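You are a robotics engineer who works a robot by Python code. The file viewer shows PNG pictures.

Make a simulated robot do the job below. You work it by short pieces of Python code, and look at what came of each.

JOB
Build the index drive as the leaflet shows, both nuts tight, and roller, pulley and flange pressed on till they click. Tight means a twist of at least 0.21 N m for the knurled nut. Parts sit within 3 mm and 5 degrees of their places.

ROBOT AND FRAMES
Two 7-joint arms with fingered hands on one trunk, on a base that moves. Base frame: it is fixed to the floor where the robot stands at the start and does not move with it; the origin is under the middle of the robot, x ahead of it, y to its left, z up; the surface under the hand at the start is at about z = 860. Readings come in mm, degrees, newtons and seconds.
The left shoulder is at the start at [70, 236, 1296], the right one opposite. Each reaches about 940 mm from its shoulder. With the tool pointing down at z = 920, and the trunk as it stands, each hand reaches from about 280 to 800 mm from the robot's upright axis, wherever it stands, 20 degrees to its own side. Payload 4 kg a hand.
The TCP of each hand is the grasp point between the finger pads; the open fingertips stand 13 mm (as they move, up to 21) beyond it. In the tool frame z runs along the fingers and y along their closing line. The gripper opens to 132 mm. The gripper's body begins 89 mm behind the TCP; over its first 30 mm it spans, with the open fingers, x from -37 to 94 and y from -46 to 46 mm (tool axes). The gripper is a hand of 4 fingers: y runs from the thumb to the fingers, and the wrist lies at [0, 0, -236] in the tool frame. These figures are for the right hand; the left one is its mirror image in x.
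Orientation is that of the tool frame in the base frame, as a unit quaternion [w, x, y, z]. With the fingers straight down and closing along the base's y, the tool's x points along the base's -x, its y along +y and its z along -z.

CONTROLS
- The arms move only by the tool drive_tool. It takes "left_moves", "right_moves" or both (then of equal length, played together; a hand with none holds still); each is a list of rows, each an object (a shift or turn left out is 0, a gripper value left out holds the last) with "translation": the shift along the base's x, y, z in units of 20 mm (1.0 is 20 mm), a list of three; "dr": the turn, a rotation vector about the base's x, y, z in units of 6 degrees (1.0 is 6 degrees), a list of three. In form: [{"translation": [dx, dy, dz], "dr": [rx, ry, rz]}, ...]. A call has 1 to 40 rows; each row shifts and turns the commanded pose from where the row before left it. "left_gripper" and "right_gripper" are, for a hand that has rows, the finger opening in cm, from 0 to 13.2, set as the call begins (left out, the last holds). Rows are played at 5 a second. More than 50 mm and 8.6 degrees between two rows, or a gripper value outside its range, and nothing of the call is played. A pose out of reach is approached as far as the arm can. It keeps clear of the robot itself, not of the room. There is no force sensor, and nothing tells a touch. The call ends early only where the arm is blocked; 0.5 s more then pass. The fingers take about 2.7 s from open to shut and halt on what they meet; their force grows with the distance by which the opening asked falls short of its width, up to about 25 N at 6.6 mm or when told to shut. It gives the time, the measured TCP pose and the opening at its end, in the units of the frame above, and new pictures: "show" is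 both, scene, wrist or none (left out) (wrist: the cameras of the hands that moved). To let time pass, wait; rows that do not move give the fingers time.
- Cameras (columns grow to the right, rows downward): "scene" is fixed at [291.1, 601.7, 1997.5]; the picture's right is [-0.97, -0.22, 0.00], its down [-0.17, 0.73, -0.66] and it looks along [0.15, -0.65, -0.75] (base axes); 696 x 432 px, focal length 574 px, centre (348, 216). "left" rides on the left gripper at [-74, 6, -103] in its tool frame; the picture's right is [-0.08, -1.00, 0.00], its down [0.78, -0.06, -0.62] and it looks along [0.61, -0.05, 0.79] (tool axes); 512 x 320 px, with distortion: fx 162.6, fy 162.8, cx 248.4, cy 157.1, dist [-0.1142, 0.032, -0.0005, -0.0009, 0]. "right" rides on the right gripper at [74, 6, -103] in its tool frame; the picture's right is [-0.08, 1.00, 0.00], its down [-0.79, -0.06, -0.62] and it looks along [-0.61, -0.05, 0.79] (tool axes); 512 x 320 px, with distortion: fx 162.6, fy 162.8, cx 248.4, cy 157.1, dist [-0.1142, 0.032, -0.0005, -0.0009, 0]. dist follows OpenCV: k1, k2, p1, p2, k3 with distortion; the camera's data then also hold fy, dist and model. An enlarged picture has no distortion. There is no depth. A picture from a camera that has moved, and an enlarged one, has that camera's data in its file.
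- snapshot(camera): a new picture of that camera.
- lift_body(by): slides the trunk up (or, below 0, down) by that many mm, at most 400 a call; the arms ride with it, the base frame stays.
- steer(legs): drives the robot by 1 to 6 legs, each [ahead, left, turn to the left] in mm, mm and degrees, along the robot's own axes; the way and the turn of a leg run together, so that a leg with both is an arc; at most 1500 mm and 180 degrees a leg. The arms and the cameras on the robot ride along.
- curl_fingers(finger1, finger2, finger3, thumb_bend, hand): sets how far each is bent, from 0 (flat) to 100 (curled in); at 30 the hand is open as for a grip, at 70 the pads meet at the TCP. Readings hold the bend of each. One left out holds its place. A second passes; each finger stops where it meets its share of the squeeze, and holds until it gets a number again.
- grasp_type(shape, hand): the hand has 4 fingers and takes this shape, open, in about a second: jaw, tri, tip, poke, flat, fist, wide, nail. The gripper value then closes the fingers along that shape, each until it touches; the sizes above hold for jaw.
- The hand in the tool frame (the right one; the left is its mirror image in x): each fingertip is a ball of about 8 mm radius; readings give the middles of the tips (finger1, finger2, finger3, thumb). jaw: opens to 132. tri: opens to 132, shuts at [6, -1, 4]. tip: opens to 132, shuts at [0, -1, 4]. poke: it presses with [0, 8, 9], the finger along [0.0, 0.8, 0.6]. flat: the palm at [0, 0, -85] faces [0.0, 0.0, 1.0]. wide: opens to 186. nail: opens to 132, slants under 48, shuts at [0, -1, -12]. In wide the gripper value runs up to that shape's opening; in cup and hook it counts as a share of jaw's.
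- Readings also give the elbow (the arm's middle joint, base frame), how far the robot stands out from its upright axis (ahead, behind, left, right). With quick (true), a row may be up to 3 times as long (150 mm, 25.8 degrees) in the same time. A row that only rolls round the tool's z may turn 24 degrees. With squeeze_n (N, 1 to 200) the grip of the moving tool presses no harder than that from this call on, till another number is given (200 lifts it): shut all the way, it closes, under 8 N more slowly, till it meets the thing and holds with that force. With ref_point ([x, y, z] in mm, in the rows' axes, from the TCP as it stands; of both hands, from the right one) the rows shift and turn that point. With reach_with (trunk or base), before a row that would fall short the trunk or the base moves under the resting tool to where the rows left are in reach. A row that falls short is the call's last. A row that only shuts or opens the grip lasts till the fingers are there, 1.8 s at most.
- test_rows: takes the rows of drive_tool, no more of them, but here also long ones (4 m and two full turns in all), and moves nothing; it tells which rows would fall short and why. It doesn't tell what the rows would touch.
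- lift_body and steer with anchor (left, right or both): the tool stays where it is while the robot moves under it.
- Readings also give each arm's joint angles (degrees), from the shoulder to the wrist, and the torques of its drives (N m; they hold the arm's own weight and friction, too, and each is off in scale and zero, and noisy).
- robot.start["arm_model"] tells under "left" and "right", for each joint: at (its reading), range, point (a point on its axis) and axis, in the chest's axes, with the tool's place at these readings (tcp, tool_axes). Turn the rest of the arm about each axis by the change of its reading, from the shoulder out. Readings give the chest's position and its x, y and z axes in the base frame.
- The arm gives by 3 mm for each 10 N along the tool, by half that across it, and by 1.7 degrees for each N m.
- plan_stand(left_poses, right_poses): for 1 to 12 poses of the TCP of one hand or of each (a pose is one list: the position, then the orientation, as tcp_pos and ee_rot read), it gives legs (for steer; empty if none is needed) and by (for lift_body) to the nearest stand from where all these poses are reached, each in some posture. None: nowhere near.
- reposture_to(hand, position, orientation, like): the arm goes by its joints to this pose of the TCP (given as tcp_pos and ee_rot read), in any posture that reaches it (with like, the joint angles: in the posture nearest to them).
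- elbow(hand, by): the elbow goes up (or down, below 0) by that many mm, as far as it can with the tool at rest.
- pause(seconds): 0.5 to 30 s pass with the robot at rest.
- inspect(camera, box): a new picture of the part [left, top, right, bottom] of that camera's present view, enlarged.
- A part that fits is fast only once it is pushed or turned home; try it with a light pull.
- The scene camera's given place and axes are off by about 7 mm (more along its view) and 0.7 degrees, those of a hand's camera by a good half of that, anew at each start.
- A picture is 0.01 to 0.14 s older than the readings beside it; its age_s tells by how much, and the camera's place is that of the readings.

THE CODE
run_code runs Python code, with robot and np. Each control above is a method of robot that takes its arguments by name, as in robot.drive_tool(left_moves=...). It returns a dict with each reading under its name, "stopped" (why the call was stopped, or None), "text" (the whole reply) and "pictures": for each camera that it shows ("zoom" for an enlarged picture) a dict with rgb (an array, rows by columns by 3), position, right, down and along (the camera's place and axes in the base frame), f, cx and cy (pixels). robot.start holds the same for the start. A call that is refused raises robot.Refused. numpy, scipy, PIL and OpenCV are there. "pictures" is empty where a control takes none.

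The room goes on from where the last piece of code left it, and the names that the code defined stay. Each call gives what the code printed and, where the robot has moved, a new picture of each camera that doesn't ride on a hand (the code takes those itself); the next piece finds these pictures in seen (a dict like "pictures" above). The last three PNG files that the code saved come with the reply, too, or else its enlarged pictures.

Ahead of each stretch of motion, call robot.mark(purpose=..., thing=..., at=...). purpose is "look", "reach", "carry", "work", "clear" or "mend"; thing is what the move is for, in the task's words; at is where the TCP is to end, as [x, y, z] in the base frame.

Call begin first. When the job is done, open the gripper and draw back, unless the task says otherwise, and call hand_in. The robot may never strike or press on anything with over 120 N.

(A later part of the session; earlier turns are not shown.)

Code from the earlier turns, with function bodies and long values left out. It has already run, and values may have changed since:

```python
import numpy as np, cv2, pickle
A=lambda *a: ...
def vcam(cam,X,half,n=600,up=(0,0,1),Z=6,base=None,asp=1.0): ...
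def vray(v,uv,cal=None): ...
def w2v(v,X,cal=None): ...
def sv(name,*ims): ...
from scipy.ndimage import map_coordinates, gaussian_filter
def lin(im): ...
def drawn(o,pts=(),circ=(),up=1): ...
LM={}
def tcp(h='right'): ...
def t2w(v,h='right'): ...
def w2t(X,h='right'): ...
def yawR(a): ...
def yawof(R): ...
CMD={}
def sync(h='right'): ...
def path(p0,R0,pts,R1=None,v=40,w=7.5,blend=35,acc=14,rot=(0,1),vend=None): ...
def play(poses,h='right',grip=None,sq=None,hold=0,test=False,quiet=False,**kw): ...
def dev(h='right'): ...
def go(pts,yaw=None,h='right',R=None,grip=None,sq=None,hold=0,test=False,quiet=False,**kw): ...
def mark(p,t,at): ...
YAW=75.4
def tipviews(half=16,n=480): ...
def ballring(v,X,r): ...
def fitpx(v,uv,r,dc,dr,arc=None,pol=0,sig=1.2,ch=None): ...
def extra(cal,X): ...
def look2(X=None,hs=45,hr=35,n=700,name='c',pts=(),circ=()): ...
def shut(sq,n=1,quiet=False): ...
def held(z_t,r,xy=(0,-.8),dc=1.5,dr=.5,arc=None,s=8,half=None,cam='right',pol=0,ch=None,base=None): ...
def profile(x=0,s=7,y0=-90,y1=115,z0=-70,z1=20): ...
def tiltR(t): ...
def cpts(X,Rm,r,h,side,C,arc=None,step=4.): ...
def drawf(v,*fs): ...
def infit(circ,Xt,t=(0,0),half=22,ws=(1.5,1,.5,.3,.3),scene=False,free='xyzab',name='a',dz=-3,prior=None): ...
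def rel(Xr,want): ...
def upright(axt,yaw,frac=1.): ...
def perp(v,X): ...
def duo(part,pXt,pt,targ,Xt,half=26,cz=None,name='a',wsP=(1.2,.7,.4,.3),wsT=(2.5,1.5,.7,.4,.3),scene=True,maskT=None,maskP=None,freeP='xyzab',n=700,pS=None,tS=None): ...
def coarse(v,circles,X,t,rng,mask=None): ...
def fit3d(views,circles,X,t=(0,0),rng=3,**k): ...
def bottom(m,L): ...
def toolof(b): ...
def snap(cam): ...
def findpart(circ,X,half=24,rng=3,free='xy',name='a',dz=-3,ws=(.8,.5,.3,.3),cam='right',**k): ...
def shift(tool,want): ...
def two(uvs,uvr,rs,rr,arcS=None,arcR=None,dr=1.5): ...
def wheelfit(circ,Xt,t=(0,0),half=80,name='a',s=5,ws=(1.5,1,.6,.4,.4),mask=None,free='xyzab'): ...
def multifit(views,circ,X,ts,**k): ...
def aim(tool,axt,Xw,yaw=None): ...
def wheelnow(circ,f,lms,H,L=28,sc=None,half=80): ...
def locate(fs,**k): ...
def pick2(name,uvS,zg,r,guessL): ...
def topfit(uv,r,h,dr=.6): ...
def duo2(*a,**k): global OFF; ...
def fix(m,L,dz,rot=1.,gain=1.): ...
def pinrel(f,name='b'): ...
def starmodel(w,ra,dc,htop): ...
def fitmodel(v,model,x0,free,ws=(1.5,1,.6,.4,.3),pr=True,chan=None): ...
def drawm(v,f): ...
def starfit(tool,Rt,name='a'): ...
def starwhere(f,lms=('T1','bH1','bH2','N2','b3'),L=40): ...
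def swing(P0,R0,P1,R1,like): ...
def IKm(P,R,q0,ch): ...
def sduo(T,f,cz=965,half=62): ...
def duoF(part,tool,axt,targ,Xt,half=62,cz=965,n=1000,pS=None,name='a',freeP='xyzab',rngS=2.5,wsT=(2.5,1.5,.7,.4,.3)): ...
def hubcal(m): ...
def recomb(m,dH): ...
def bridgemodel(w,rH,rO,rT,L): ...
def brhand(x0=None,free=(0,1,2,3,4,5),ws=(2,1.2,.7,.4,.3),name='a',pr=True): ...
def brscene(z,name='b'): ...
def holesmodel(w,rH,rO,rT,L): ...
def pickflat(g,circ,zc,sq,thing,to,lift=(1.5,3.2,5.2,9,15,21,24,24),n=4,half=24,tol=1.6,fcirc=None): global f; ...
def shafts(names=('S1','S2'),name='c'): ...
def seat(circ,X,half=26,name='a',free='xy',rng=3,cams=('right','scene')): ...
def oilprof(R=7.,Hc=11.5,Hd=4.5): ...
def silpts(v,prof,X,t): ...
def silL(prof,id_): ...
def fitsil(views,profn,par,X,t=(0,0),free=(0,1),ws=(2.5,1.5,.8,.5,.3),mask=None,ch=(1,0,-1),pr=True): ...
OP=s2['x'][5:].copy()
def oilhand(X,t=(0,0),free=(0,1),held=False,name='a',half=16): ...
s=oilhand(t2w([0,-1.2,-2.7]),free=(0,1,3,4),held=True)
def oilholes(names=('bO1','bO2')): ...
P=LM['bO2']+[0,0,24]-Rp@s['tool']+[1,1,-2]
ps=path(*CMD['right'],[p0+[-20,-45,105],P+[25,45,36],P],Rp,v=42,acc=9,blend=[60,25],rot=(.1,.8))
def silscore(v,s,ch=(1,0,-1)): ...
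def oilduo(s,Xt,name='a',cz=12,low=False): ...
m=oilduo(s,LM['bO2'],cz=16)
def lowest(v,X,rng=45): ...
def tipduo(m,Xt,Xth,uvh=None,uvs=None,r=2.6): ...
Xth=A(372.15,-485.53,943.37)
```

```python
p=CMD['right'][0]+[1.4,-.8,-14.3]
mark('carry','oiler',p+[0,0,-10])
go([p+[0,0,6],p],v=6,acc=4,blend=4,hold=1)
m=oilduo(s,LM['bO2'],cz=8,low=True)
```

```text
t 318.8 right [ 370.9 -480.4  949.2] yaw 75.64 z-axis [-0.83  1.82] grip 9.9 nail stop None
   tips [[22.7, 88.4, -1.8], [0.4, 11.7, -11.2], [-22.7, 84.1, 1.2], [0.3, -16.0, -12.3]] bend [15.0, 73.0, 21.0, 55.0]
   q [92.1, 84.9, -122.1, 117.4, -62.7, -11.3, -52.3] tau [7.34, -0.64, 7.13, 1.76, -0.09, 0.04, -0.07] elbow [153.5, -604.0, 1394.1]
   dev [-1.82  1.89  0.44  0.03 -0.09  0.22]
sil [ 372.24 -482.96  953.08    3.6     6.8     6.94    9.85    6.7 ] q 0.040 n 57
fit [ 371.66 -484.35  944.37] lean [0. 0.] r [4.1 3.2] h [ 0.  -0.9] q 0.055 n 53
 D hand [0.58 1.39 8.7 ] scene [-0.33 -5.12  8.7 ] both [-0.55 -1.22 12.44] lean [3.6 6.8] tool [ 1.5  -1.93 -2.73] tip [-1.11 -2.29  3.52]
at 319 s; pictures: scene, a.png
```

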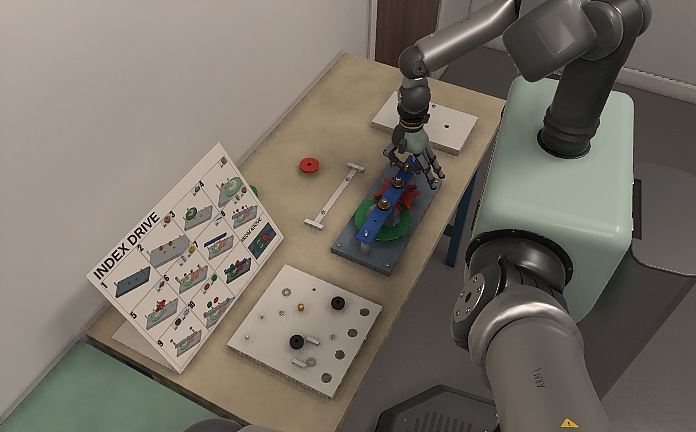

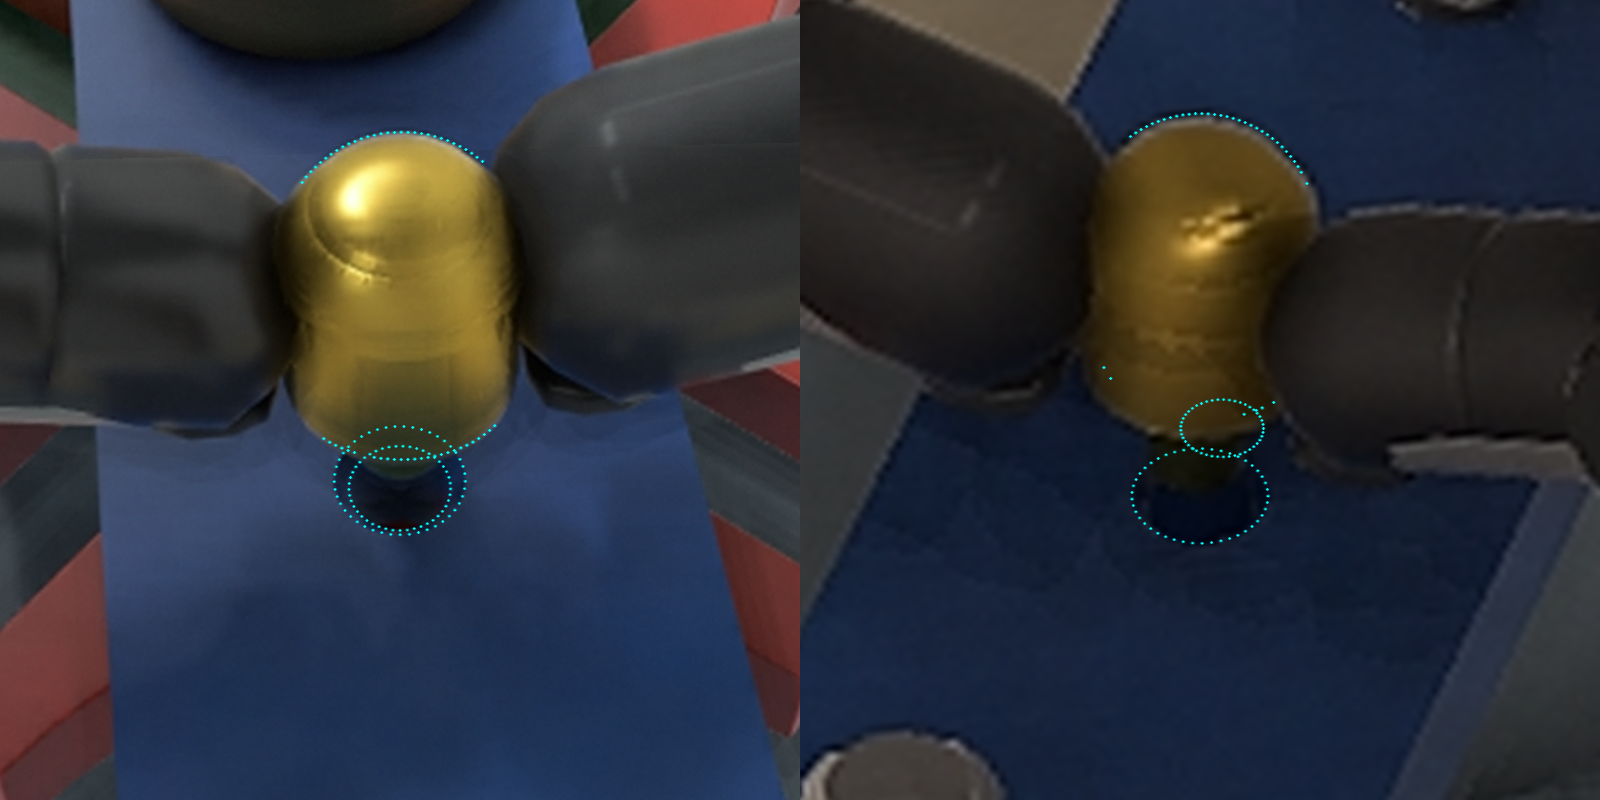

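```python
D=tipduo(m,LM['bO2'],A(371.66,-484.35,944.37),A(401,478),A(396,494))
if np.hypot(*D[:2])<1.2:
    p=CMD['right'][0]-[D[0]*.8,D[1]*.8,0]; R=CMD['right'][1]
    play([(p+[0,0,-z],R) for z in (1.2,3,5,7,9,D[2]+7,D[2]+7)])
    a,b=look2(LM['bO2']+[0,0,8],hs=24,hr=24)
```

```text
tip - hole [0.25 0.5  3.15] res [np.float64(0.04), np.float64(0.04)]
t 320.3 right [ 371.  -480.9  938. ] yaw 75.64 z-axis [-0.83  1.82] grip 10.0 nail stop None
   tips [[22.7, 88.4, -1.8], [0.4, 11.7, -11.2], [-22.7, 84.1, 1.2], [0.3, -16.0, -12.3]] bend [15.0, 73.0, 21.0, 90.0]
   q [90.6, 84.0, -122.7, 116.3, -60.6, -11.7, -52.9] tau [7.07, -0.35, 6.84, 2.78, -0.25, -0.08, -0.03] elbow [156.7, -601.9, 1392.3]
   dev [-1.52  1.79 -0.61  0.03 -0.09  0.22]
at 320 s; pictures: scene, c.png
```

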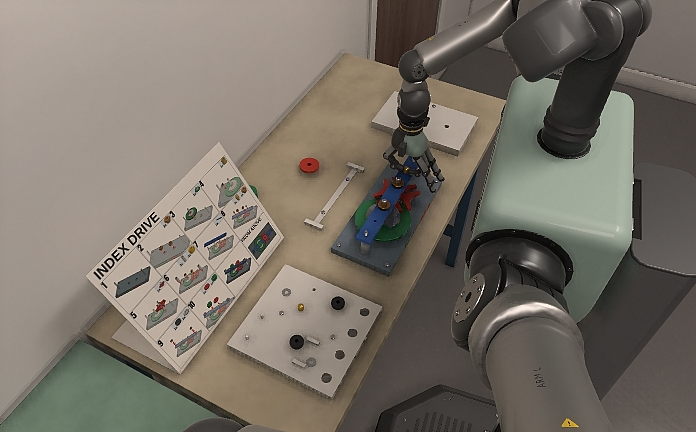

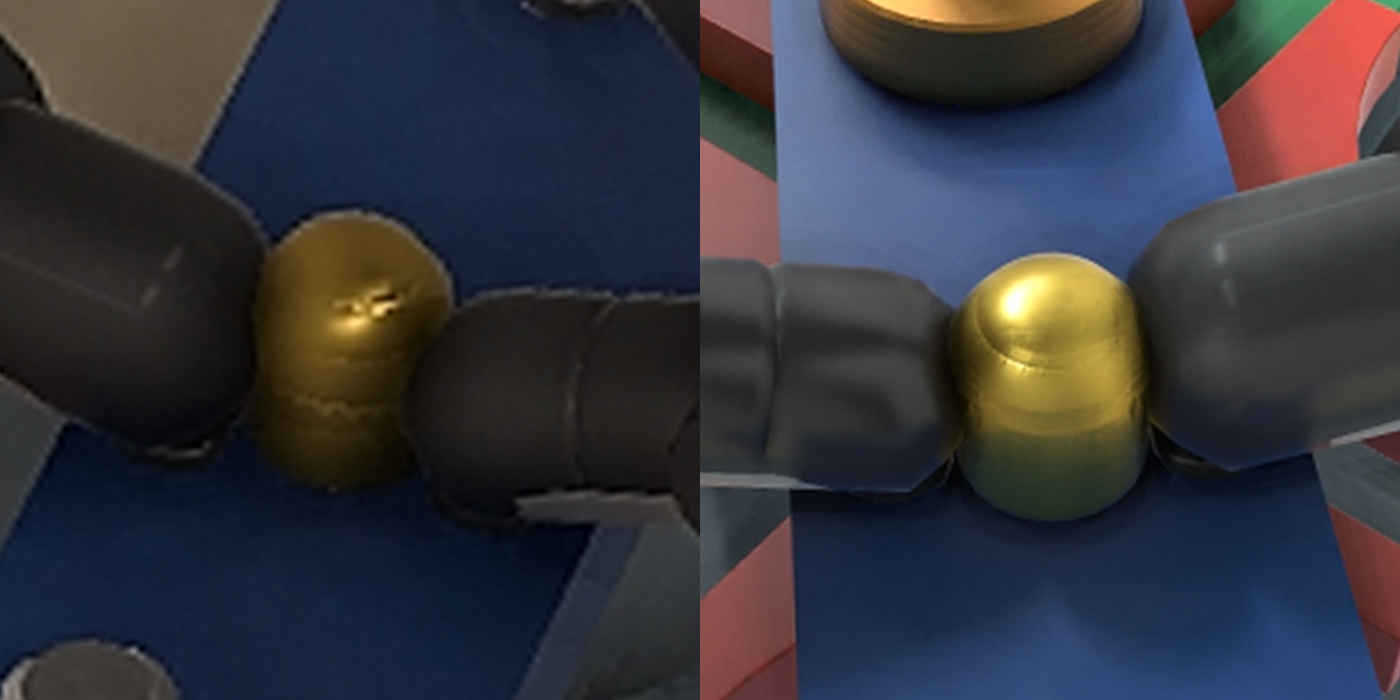

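```python
p0=CMD['right'][0].copy()
mark('clear','oiler',p0+[0,0,58])
play([],grip=25,hold=3,quiet=True)
H=A(543.7+.5,-60.3+2,908)
ps=path(*CMD['right'],[p0+[0,0,62],H+[-20,-45,80],H],yawR(64),v=46,blend=[14,45],rot=(.15,.85))
r=play(ps,test=True)
print(np.round([p for p,R in ps]))
if 'every row' in r['text']:
    mark('reach','oiler',[H[0],H[1],873])
    play(ps,hold=1)
    snap('right'); s2=oilhand(LM['O1']+[0,2,.8],name='a')
    sv('b',vcam('scene',LM['bO2']+[0,0,8],24,600))
    a,b=look2(LM['O1'],hs=110,hr=70)
```

```text
16 every row is in reach
right fingertips at the last pose, as now bent (base frame): [[441.0, -33.0, 920.0], [524.0, -48.0, 920.0], [460.0, 8.0, 921.0], [565.0, -68.0, 921.0]]
[[ 373. -483.  945.]
 [ 373. -483.  965.]
 [ 374. -479.  997.]
 [ 390. -440.  999.]
 [ 406. -400.  998.]
 [ 422. -359.  997.]
 [ 438. -319.  995.]
 [ 454. -279.  994.]
 [ 470. -239.  993.]
 [ 486. -198.  991.]
 [ 502. -158.  990.]
 [ 518. -119.  984.]
 [ 531.  -87.  958.]
 [ 539.  -71.  930.]
 [ 543.  -61.  914.]
 [ 544.  -58.  908.]]
t 326.8 right [543.3 -57.1 909.7] yaw 63.85 z-axis [-0.13 -0.22] grip 26.1 nail stop None
   tips [[23.2, 102.7, -11.9], [0.3, 20.4, -10.9], [-23.1, 102.2, -11.2], [-0.2, -22.8, -12.2]] bend [2.0, 68.0, 0.0, 51.0]
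   q [80.1, 7.3, -111.7, 87.1, -66.7, -8.8, 10.0] tau [18.23, -1.63, 8.19, 1.99, -0.08, -0.14, -0.03] elbow [465.2, -305.1, 1341.1]
   dev [-0.9   1.2   1.7  -0.22  0.13 -0.15]
sil [542.58 -58.52 876.8    0.     0.     6.94   9.85   6.7 ] q 0.047 n 136
   in tool [-0.27 -0.18 33.11]
at 327 s; pictures: scene, a.png, b.png, c.png
```

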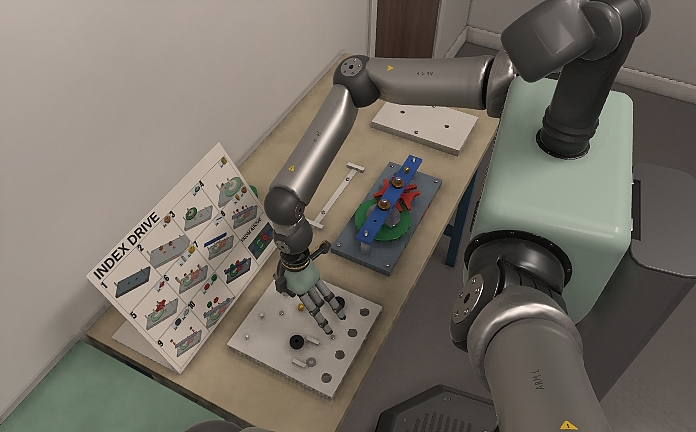

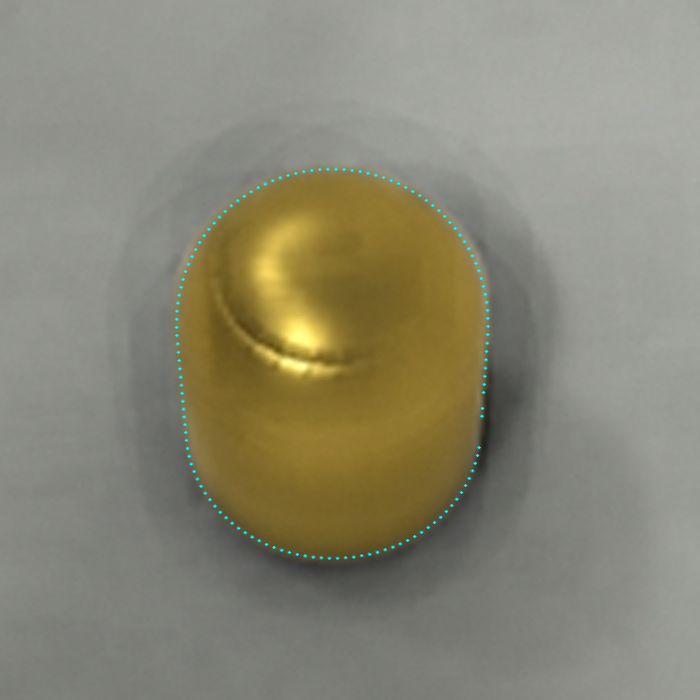

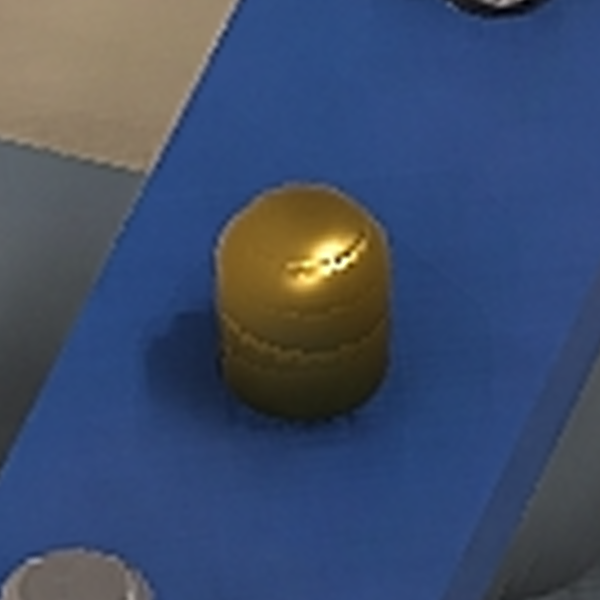

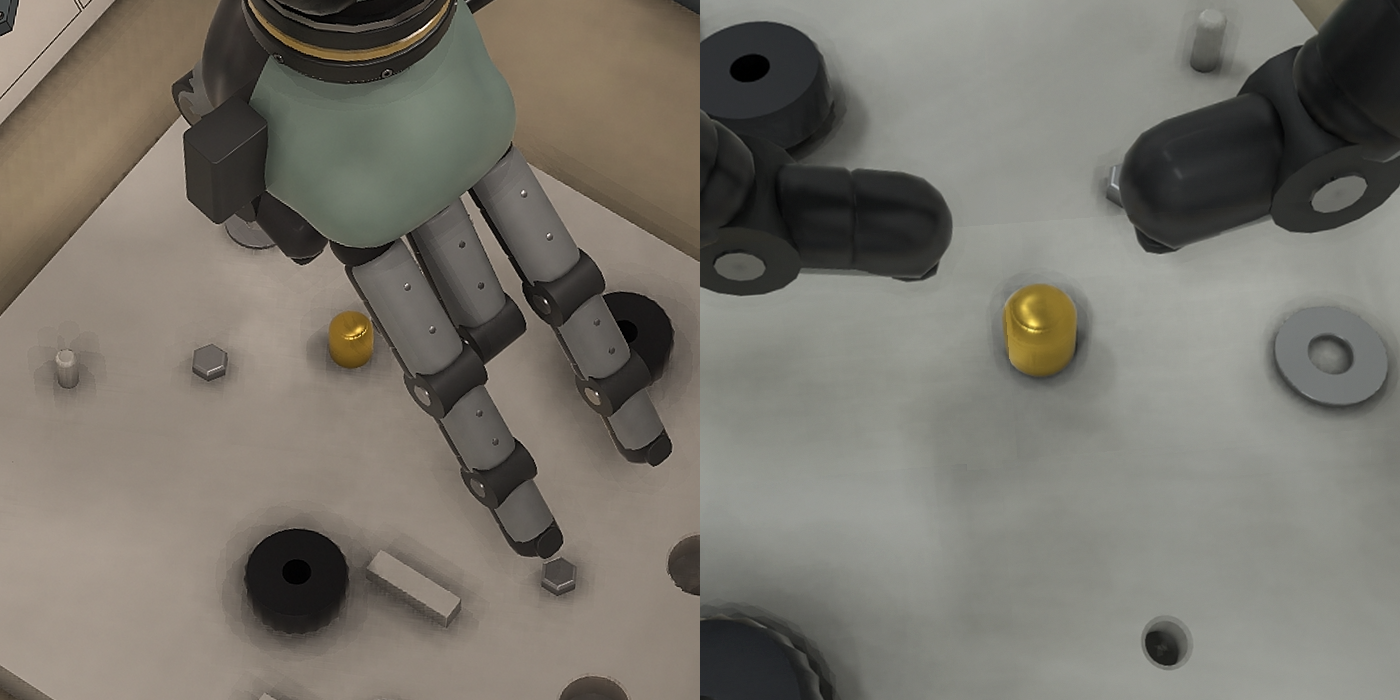

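```python
d=shift(s2['tool'],(0,-.6)); p=CMD['right'][0]+d
go([p+[0,0,-12],A(p[0],p[1],872.2)],v=12,acc=6,blend=8,hold=1)
snap('right'); s=oilhand(t2w([0,-.8,-2.7]),name='b')
if abs(s['tool'][0])<1.6:
    d=shift(s['tool'],(0,-.4))*.7; p=CMD['right'][0]+d+[0,0,-.2]; R=CMD['right'][1]
    play([(p,R)]*5,grip=0,sq=5)
    mark('carry','oiler',LM['bO1'])
    play([(p+[0,0,z],R) for z in (1.5,3.2,5.2,9,15,21,24,24)])
    snap('right'); s=oilhand(t2w([0,-1.2,-2.7]),free=(0,1,3,4),held=True)
    vs=vcam('scene',s['X'],20,700); sv('a',drawm(s['v'],s),vs)
```

```text
t 328.1 right [542.6 -56.6 872.3] yaw 63.85 z-axis [-0.13 -0.22] grip 26.2 nail stop None
   tips [[23.2, 102.7, -11.9], [0.3, 20.4, -10.9], [-23.1, 102.2, -11.2], [-0.2, -22.8, -12.2]] bend [2.0, 68.0, 0.0, 51.0]
   q [76.5, 5.8, -113.7, 82.2, -63.5, -10.1, 7.0] tau [18.67, -2.11, 7.86, 1.84, -0.02, -0.1, -0.01] elbow [462.3, -297.6, 1316.4]
   dev [-1.34  1.27  0.1  -0.22  0.13 -0.15]
sil [542.56 -58.15 876.7    0.     0.     6.94   9.85   6.7 ] q 0.061 n 139
   in tool [ 0.11 -0.76 -2.7 ]
t 330.1 right [542.3 -56.3 874.8] yaw 64.01 z-axis [-0.53  0.21] grip 10.5 nail stop None
   tips [[22.5, 96.1, -6.1], [0.0, 11.6, -10.7], [-22.4, 96.4, -5.9], [-0.1, -16.6, -13.4]] bend [7.0, 73.0, 7.0, 55.0]
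   q [76.5, 6.1, -113.5, 82.4, -63.4, -9.6, 6.6] tau [17.94, -1.26, 6.75, -0.15, -0.22, -1.0, -0.03] elbow [464.9, -297.6, 1319.4]
   dev [-1.83  1.76  2.8   0.21  0.53  0.01]
t 331.8 right [543.3 -57.7 897.3] yaw 63.85 z-axis [ 0.06 -0.1 ] grip 10.4 nail stop None
   tips [[24.2, 91.2, -2.9], [0.0, 11.6, -10.7], [-22.5, 92.2, -2.4], [-0.1, -16.6, -13.4]] bend [12.0, 73.0, 12.0, 55.0]
   q [78.5, 7.1, -112.1, 85.8, -65.6, -10.0, 8.9] tau [18.93, -2.8, 8.62, 1.41, -0.14, 0.06, 0.02] elbow [466.4, -303.6, 1328.5]
   dev [-0.83  0.36  1.3  -0.1  -0.06 -0.15]
sil [543.33 -58.57 900.5   -0.72   0.82   6.94   9.85   6.7 ] q 0.042 n 62
   in tool [-0.12 -1.74 -2.7 ]
at 332 s; pictures: scene, b.png, a.png
```

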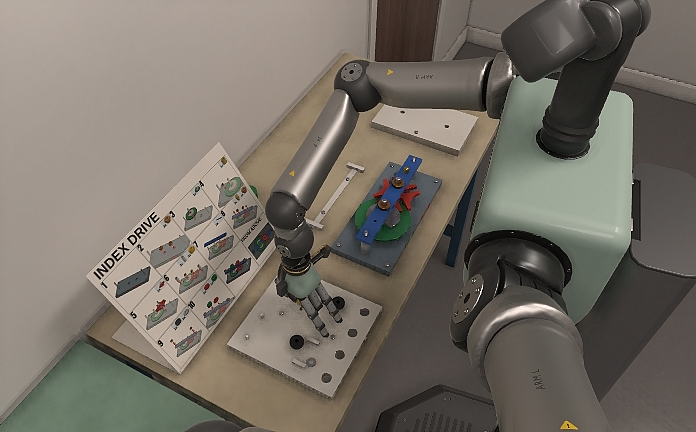

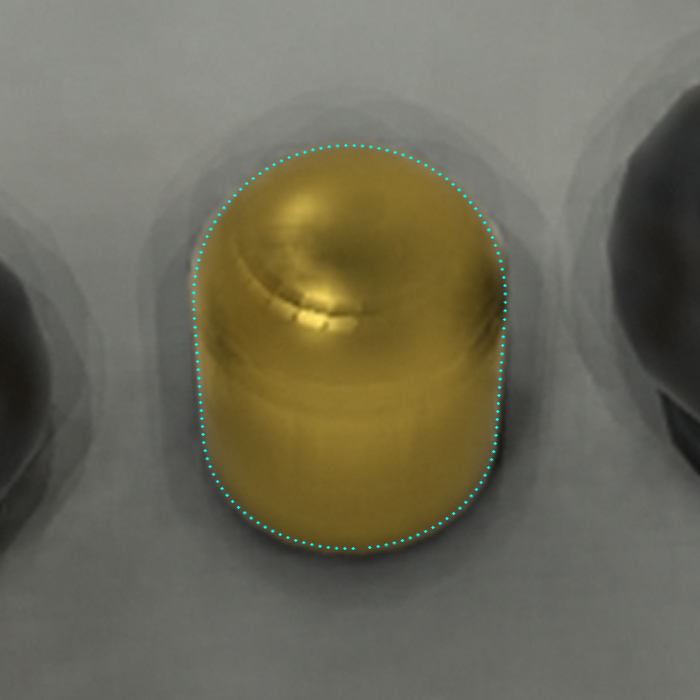

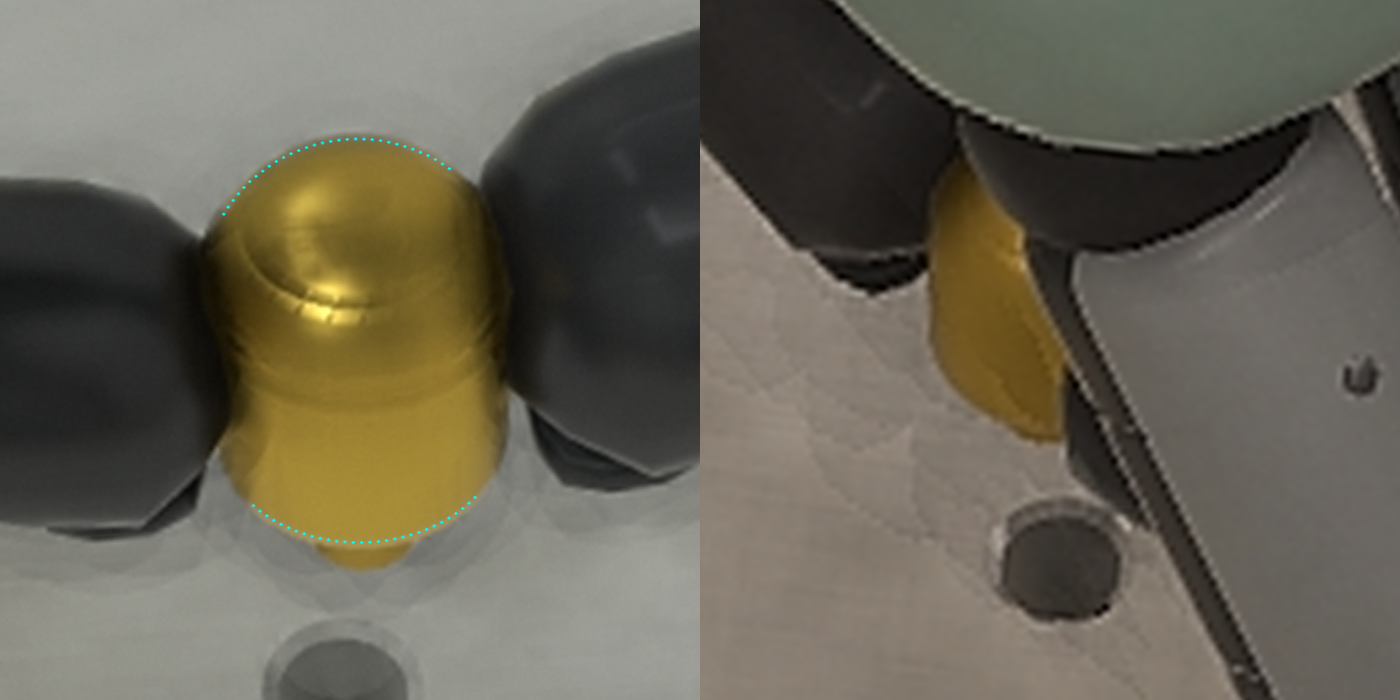

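```python
oilholes(('bO1',))
Rp=yawR(YAW)
P=LM['bO1']+[0,0,22]-Rp@s['tool']+[1.2,1.2,-1]
p0=CMD['right'][0]
ps=path(*CMD['right'],[p0+[-20,-40,95],P+[25,40,30],P],Rp,v=42,acc=9,blend=[60,25],rot=(.1,.8))
print(np.round([p for p,R in ps]))
r=play(ps,test=True)
def holehand(Xt,cz,low,name='a'):
    b=snap('right'); c=A(Xt)+[0,0,cz]; vh=vcam('right',c,20,800,base=b); vs=vcam('scene',c,20,800)
    ft=fit3d([vh],[(4.1,0,'near'),(3.2,-.9,'near')] if low else [(3.2,-.9,'far'),(4.1,0,'all')],A(Xt)+tcp()[0]-CMD['right'][0]-[-1,0,1],free='xy',rng=3,ws=(.8,.5,.3))
    ims=[drawf(vh,ft),drawn(vs,circ=[(Xt,4.1)])]
    ims=[np.clip((i/255.)**.7*255,0,255).astype(np.uint8) for i in ims]; sv(name,*ims); return dict(vh=vh,vs=vs,Xth=ft['X'])
if 'every row' in r['text']:
    mark('carry','oiler',P)
    play(ps,hold=1)
    m=holehand(LM['bO1'],13,False)
```

```text
fit [ 420.08 -300.13  943.7 ] lean [0. 0.] r [3.2 4.1] h [-0.9  0. ] q 0.055 n 117
[[ 543.  -60.  900.]
 [ 541.  -64.  911.]
 [ 537.  -72.  930.]
 [ 531.  -85.  956.]
 [ 518. -110.  980.]
 [ 502. -144.  991.]
 [ 484. -179.  992.]
 [ 467. -214.  992.]
 [ 450. -247.  991.]
 [ 436. -272.  982.]
 [ 427. -287.  971.]
 [ 421. -296.  964.]
 [ 420. -299.  962.]]
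13 every row is in reach
right fingertips at the last pose, as now bent (base frame): [[324.0, -297.0, 966.0], [408.0, -295.0, 974.0], [335.0, -252.0, 966.0], [434.0, -302.0, 976.0]]
t 335.0 right [ 417.7 -298.4  963.5] yaw 75.30 z-axis [-0.09 -0.07] grip 10.3 nail stop None
   tips [[24.2, 91.2, -2.9], [0.3, 11.2, -11.8], [-22.5, 92.2, -2.4], [0.7, -16.9, -12.0]] bend [12.0, 73.0, 12.0, 56.0]
   q [89.3, 54.2, -117.9, 127.6, -67.0, -17.3, -11.4] tau [12.68, -1.44, 6.65, 2.34, -0.17, -0.08, -0.05] elbow [325.0, -542.7, 1389.3]
   dev [-1.87  0.21  1.5  -0.07  0.09 -0.1 ]
fit [ 419.41 -301.46  945.18] lean [0. 0.] r [3.2 4.1] h [-0.9  0. ] q 0.060 n 114
at 335 s; pictures: scene, c.png, a.png
```

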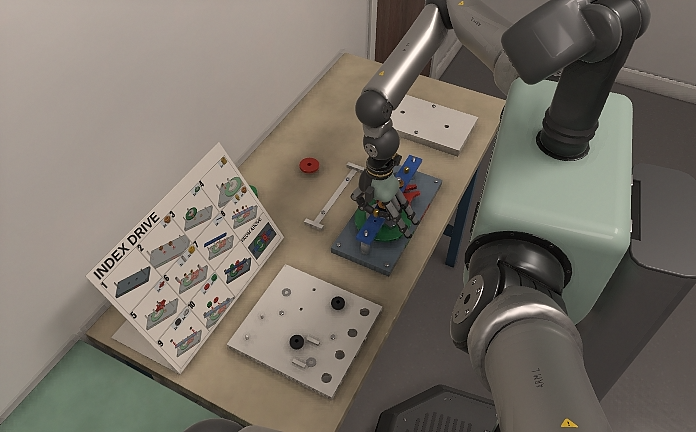

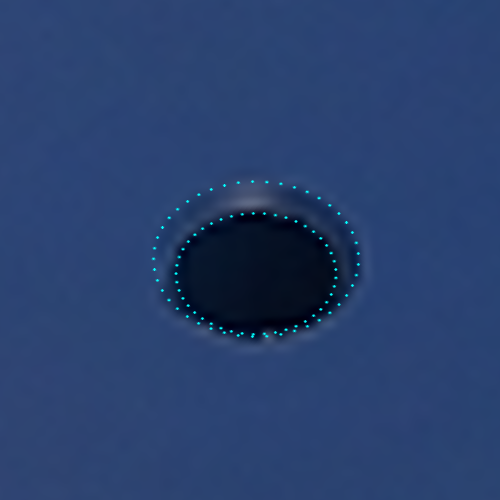

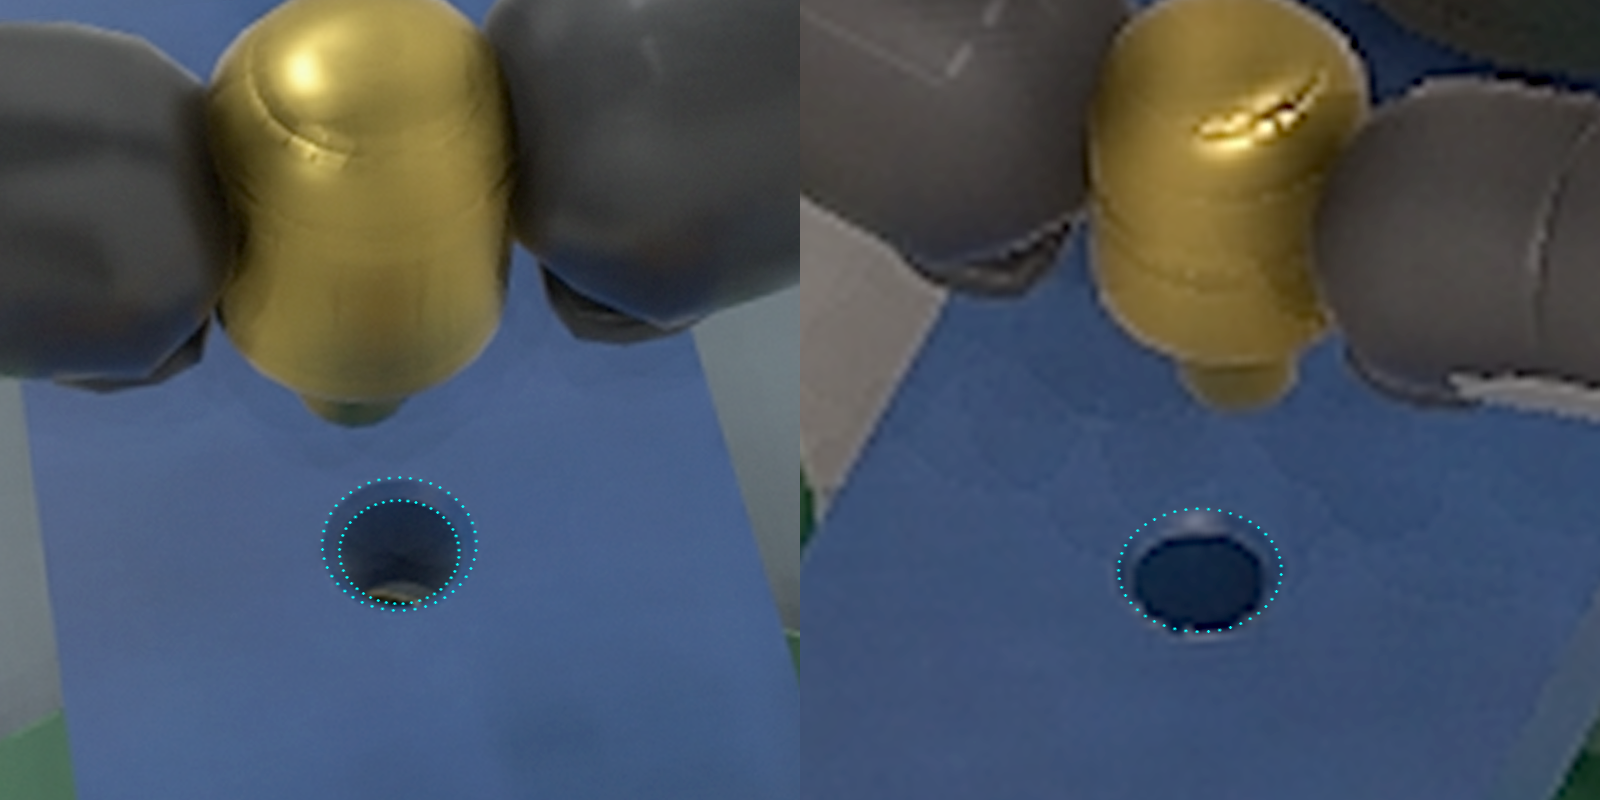

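```python
D=tipduo(m,LM['bO1'],m['Xth'],A(353,426),A(440,409))
p=CMD['right'][0]+[-D[0],-D[1],3.2-D[2]]
mark('carry','oiler',p+[0,0,-10])
go([p+[0,0,5],p],v=6,acc=4,blend=4,hold=1)
m=holehand(LM['bO1'],6,True)
```

```text
tip - hole [-2.18  0.54 16.2 ] res [np.float64(0.09), np.float64(0.09)]
t 336.0 right [ 420.  -298.4  949.9] yaw 75.30 z-axis [-0.09 -0.07] grip 9.5 nail stop None
   tips [[24.2, 91.2, -2.9], [0.3, 11.2, -11.8], [-22.5, 92.2, -2.4], [0.4, -16.6, -11.9]] bend [12.0, 73.0, 12.0, 56.0]
   q [87.5, 53.5, -118.2, 125.5, -65.4, -18.3, -12.9] tau [13.16, -0.77, 7.04, 2.93, 0.09, -0.03, -0.07] elbow [330.1, -539.7, 1381.8]
   dev [-1.75  0.75  0.9  -0.07  0.09 -0.1 ]
fit [ 420.47 -301.83  944.6 ] lean [0. 0.] r [4.1 3.2] h [ 0.  -0.9] q 0.040 n 59
at 336 s; pictures: scene, a.png
```

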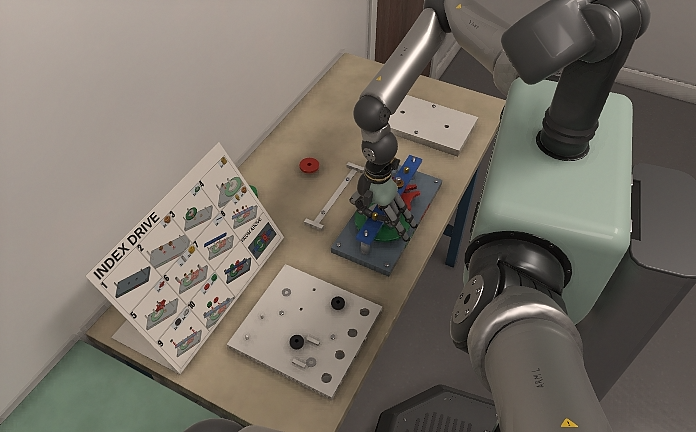

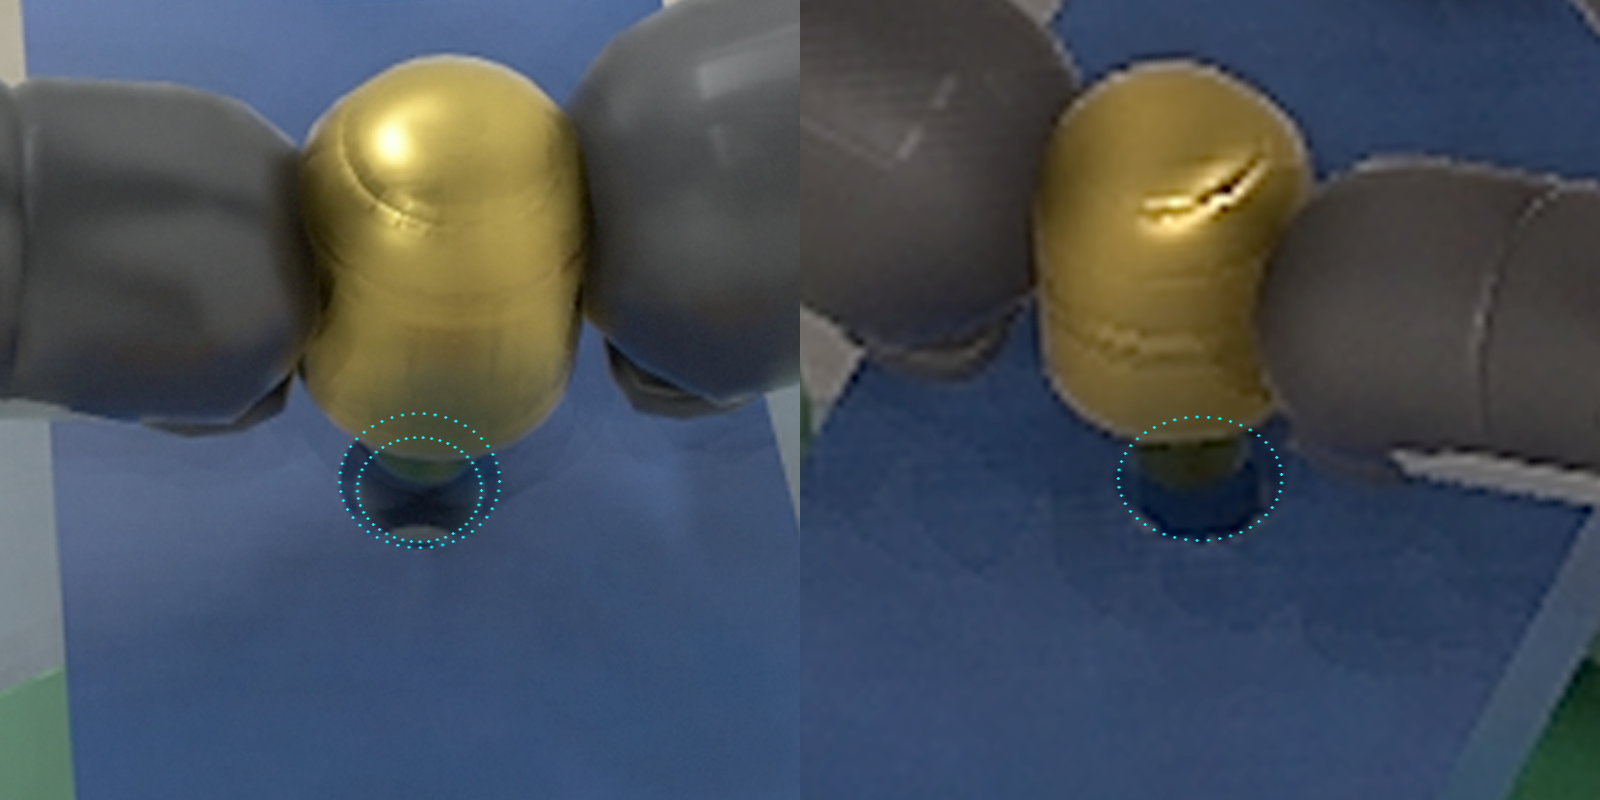

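```python
D=tipduo(m,LM['bO1'],m['Xth'],A(427,483),A(390,489))
if np.hypot(*D[:2])<1.2:
    p=CMD['right'][0]-[D[0]*.8,D[1]*.8,0]; R=CMD['right'][1]
    play([(p+[0,0,-z],R) for z in (1.2,3,5,7,9,D[2]+7,D[2]+7)])
    a,b=look2(LM['bO1']+[0,0,8],hs=24,hr=24)
```

```text
tip - hole [0.53 0.45 2.68] res [np.float64(0.09), np.float64(0.09)]
t 337.6 right [ 420.2 -299.6  940.6] yaw 75.30 z-axis [-0.09 -0.07] grip 9.5 nail stop None
   tips [[24.2, 91.2, -2.9], [0.3, 11.2, -11.8], [-22.5, 92.2, -2.4], [0.4, -16.6, -11.9]] bend [12.0, 73.0, 12.0, 56.0]
   q [86.2, 53.3, -118.6, 124.5, -64.3, -19.3, -13.9] tau [12.87, 0.19, 6.64, 2.67, -0.03, 0.14, -0.11] elbow [331.0, -540.6, 1376.5]
   dev [-1.13 -0.08  1.27 -0.07  0.09 -0.1 ]
at 338 s; pictures: scene, c.png
```

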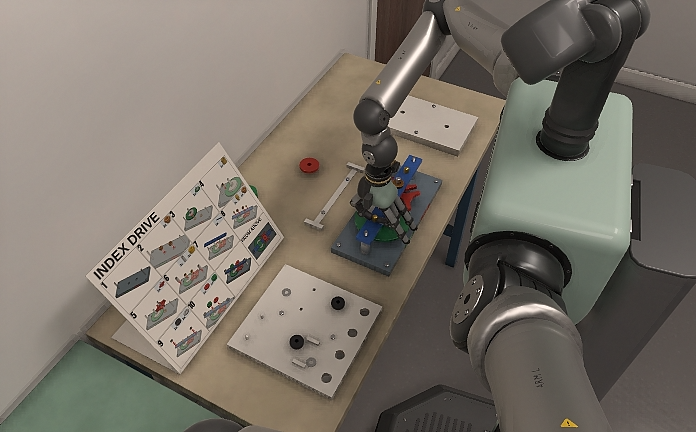

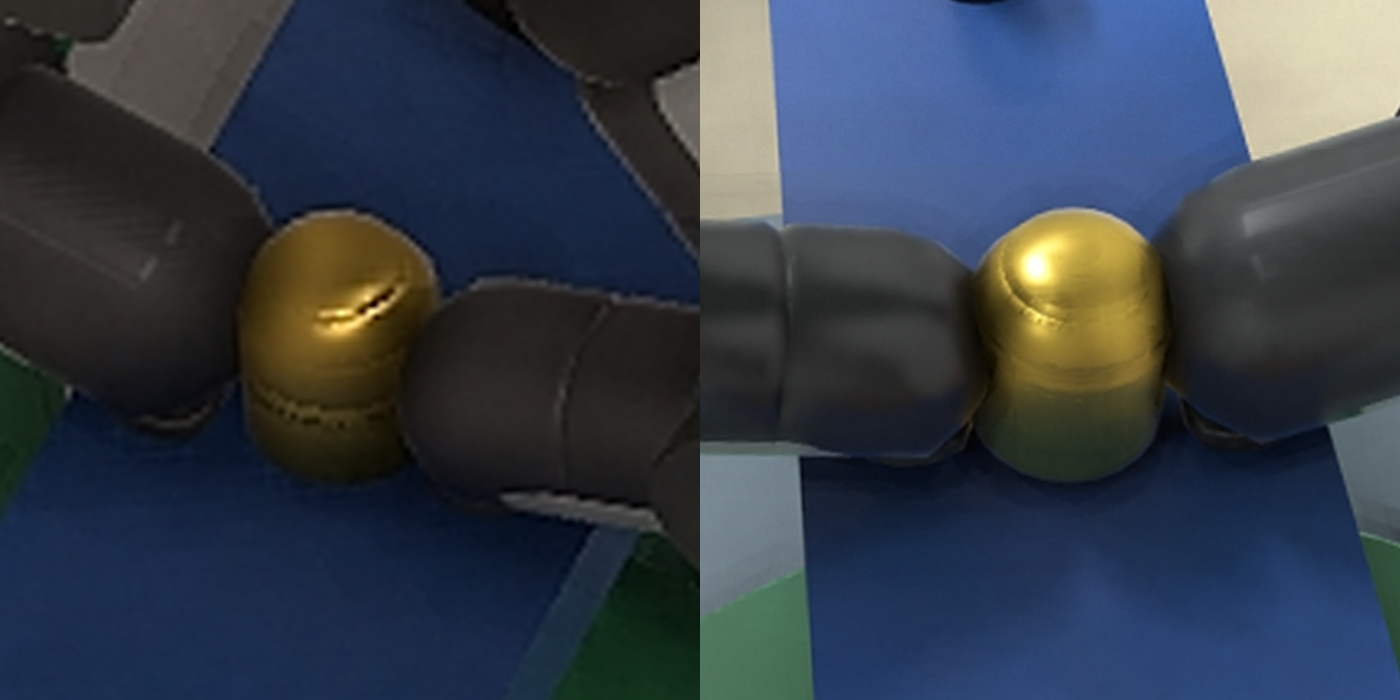

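```python
p0=CMD['right'][0].copy()
mark('clear','oiler',p0+[0,0,50])
play([],grip=31,hold=3,quiet=True)
H=A(588+.5,-95+2.5,896)
ps=path(*CMD['right'],[p0+[0,0,56],H+[-25,-35,90],H],yawR(150),v=40,blend=[14,45],rot=(.15,.85),w=8.4)
r=play(ps,test=True)
print(np.round([np.r_[p,yawof(R)] for p,R in ps]))
```

```text
16 every row is in reach
right fingertips at the last pose, as now bent (base frame): [[556.0, -191.0, 908.0], [576.0, -112.0, 908.0], [519.0, -163.0, 903.0], [600.0, -69.0, 909.0]]
[[ 421. -300.  944.   75.]
 [ 421. -300.  959.   75.]
 [ 421. -299.  983.   75.]
 [ 435. -283.  994.   80.]
 [ 452. -262.  993.   88.]
 [ 470. -241.  992.   96.]
 [ 488. -219.  991.  105.]
 [ 505. -198.  990.  113.]
 [ 523. -176.  989.  121.]
 [ 541. -155.  987.  129.]
 [ 557. -135.  978.  137.]
 [ 570. -119.  960.  145.]
 [ 578. -108.  935.  150.]
 [ 584.  -99.  914.  150.]
 [ 587.  -94.  900.  150.]
 [ 588.  -92.  896.  150.]]
at 340 s; pictures: scene
```

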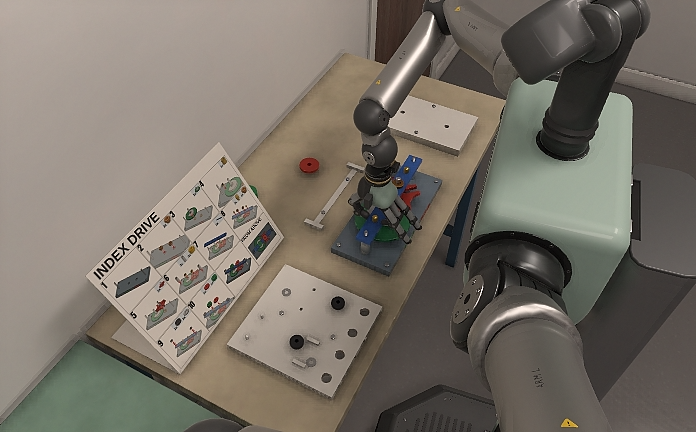

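```python
mark('reach','washer',[H[0],H[1],872])
play(ps,hold=1)
WSH=[(4.4,0,'all'),(11,0,'all')]
g=findpart(WSH,LM['W2']+[0,2,.5],half=20,rng=5,free='xy',dz=0,rfree=(0,1))
a,b=look2(LM['W2'],hs=110,hr=50)
```

```text
t 343.1 right [588.1 -91.  896.7] yaw 149.84 z-axis [-0.06 -0.22] grip 30.6 nail stop None
   tips [[23.8, 101.6, -12.2], [0.1, 23.4, -11.0], [-22.7, 96.5, -5.8], [-0.3, -25.9, -11.8]] bend [1.0, 66.0, 7.0, 50.0]
   q [83.8, 7.1, -119.4, 80.0, -59.5, -1.1, -81.5] tau [20.17, -0.82, 7.79, 0.79, 0.0, -0.1, 0.1] elbow [470.2, -305.7, 1357.3]
   dev [-0.4   1.5   0.7  -0.22  0.06 -0.16]
fit [588.06 -92.84 878.5 ] lean [0. 0.] r [ 4.62 10.77] h [0. 0.] q 0.020 n 180
   in tool [ 2.15  1.33 19.37] tcp [586.99 -90.52 897.87] cmd [588.5 -92.5 896. ]
at 343 s; pictures: scene, a.png, c.png
```

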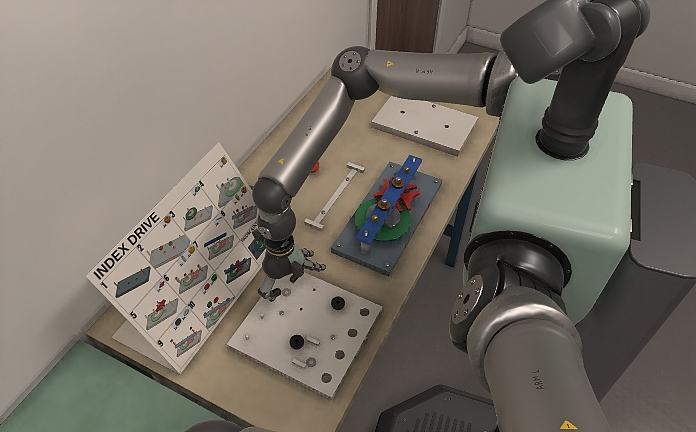

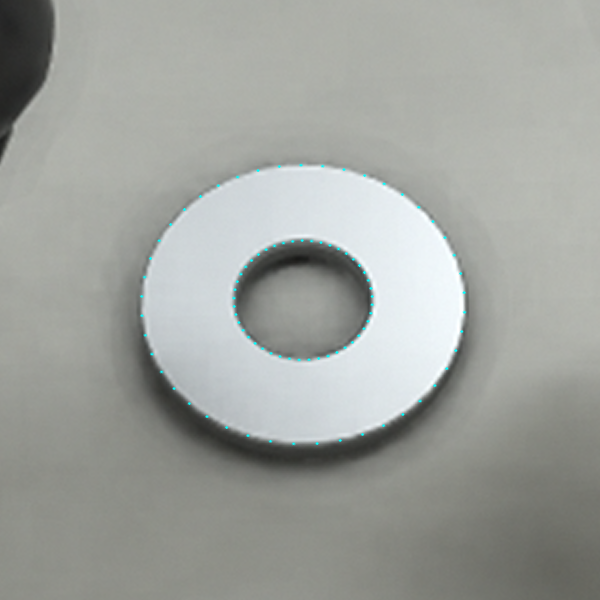

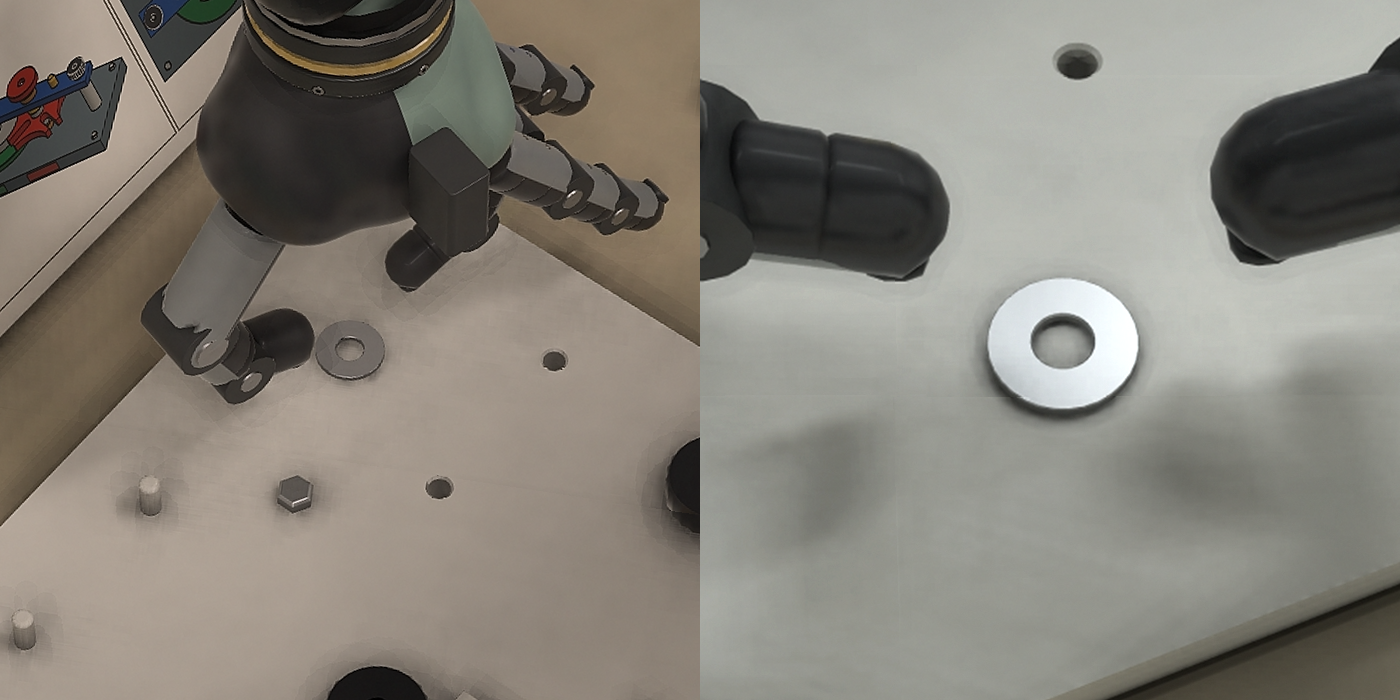

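```python
WSH=[(4.7,0,'all'),(10.9,0,'all')]
g=findpart(WSH,g['X'],half=20,rng=2,free='xyz',dz=0)
d=shift(g['tool'],(0,-.9)); p=CMD['right'][0]+d
go([p+[0,0,-10],A(p[0],p[1],871.3)],v=9,acc=5,blend=6,hold=1)
g=findpart(WSH,g['X'],half=24,rng=3,free='xyz',dz=0)
```

```text
fit [587.33 -92.28 876.93] lean [0. 0.] r [ 4.7 10.9] h [0. 0.] q 0.021 n 180
   in tool [ 1.24  1.2  20.94] tcp [586.99 -90.52 897.87] cmd [588.5 -92.5 896. ]
t 344.6 right [585.8 -94.5 873.3] yaw 149.62 z-axis [ 0.19 -0.17] grip 30.9 nail stop None
   tips [[23.8, 101.6, -12.2], [0.1, 23.4, -11.0], [-22.7, 96.5, -5.8], [-0.3, -25.3, -11.1]] bend [1.0, 66.0, 7.0, 50.0]
   q [82.3, 6.1, -121.8, 77.7, -56.5, -1.1, -82.2] tau [18.06, -1.3, 7.29, 0.71, -0.06, -0.03, 0.06] elbow [471.2, -301.1, 1342.8]
   dev [-2.72  0.44  2.   -0.17 -0.19 -0.38]
fit [586.74 -91.   877.54] lean [0. 0.] r [ 4.7 10.9] h [0. 0.] q 0.020 n 180
   in tool [-0.17 -1.14 -3.08] tcp [586.31 -92.08 874.46] cmd [588.52 -94.94 871.3 ]
at 345 s; pictures: scene, a.png
```

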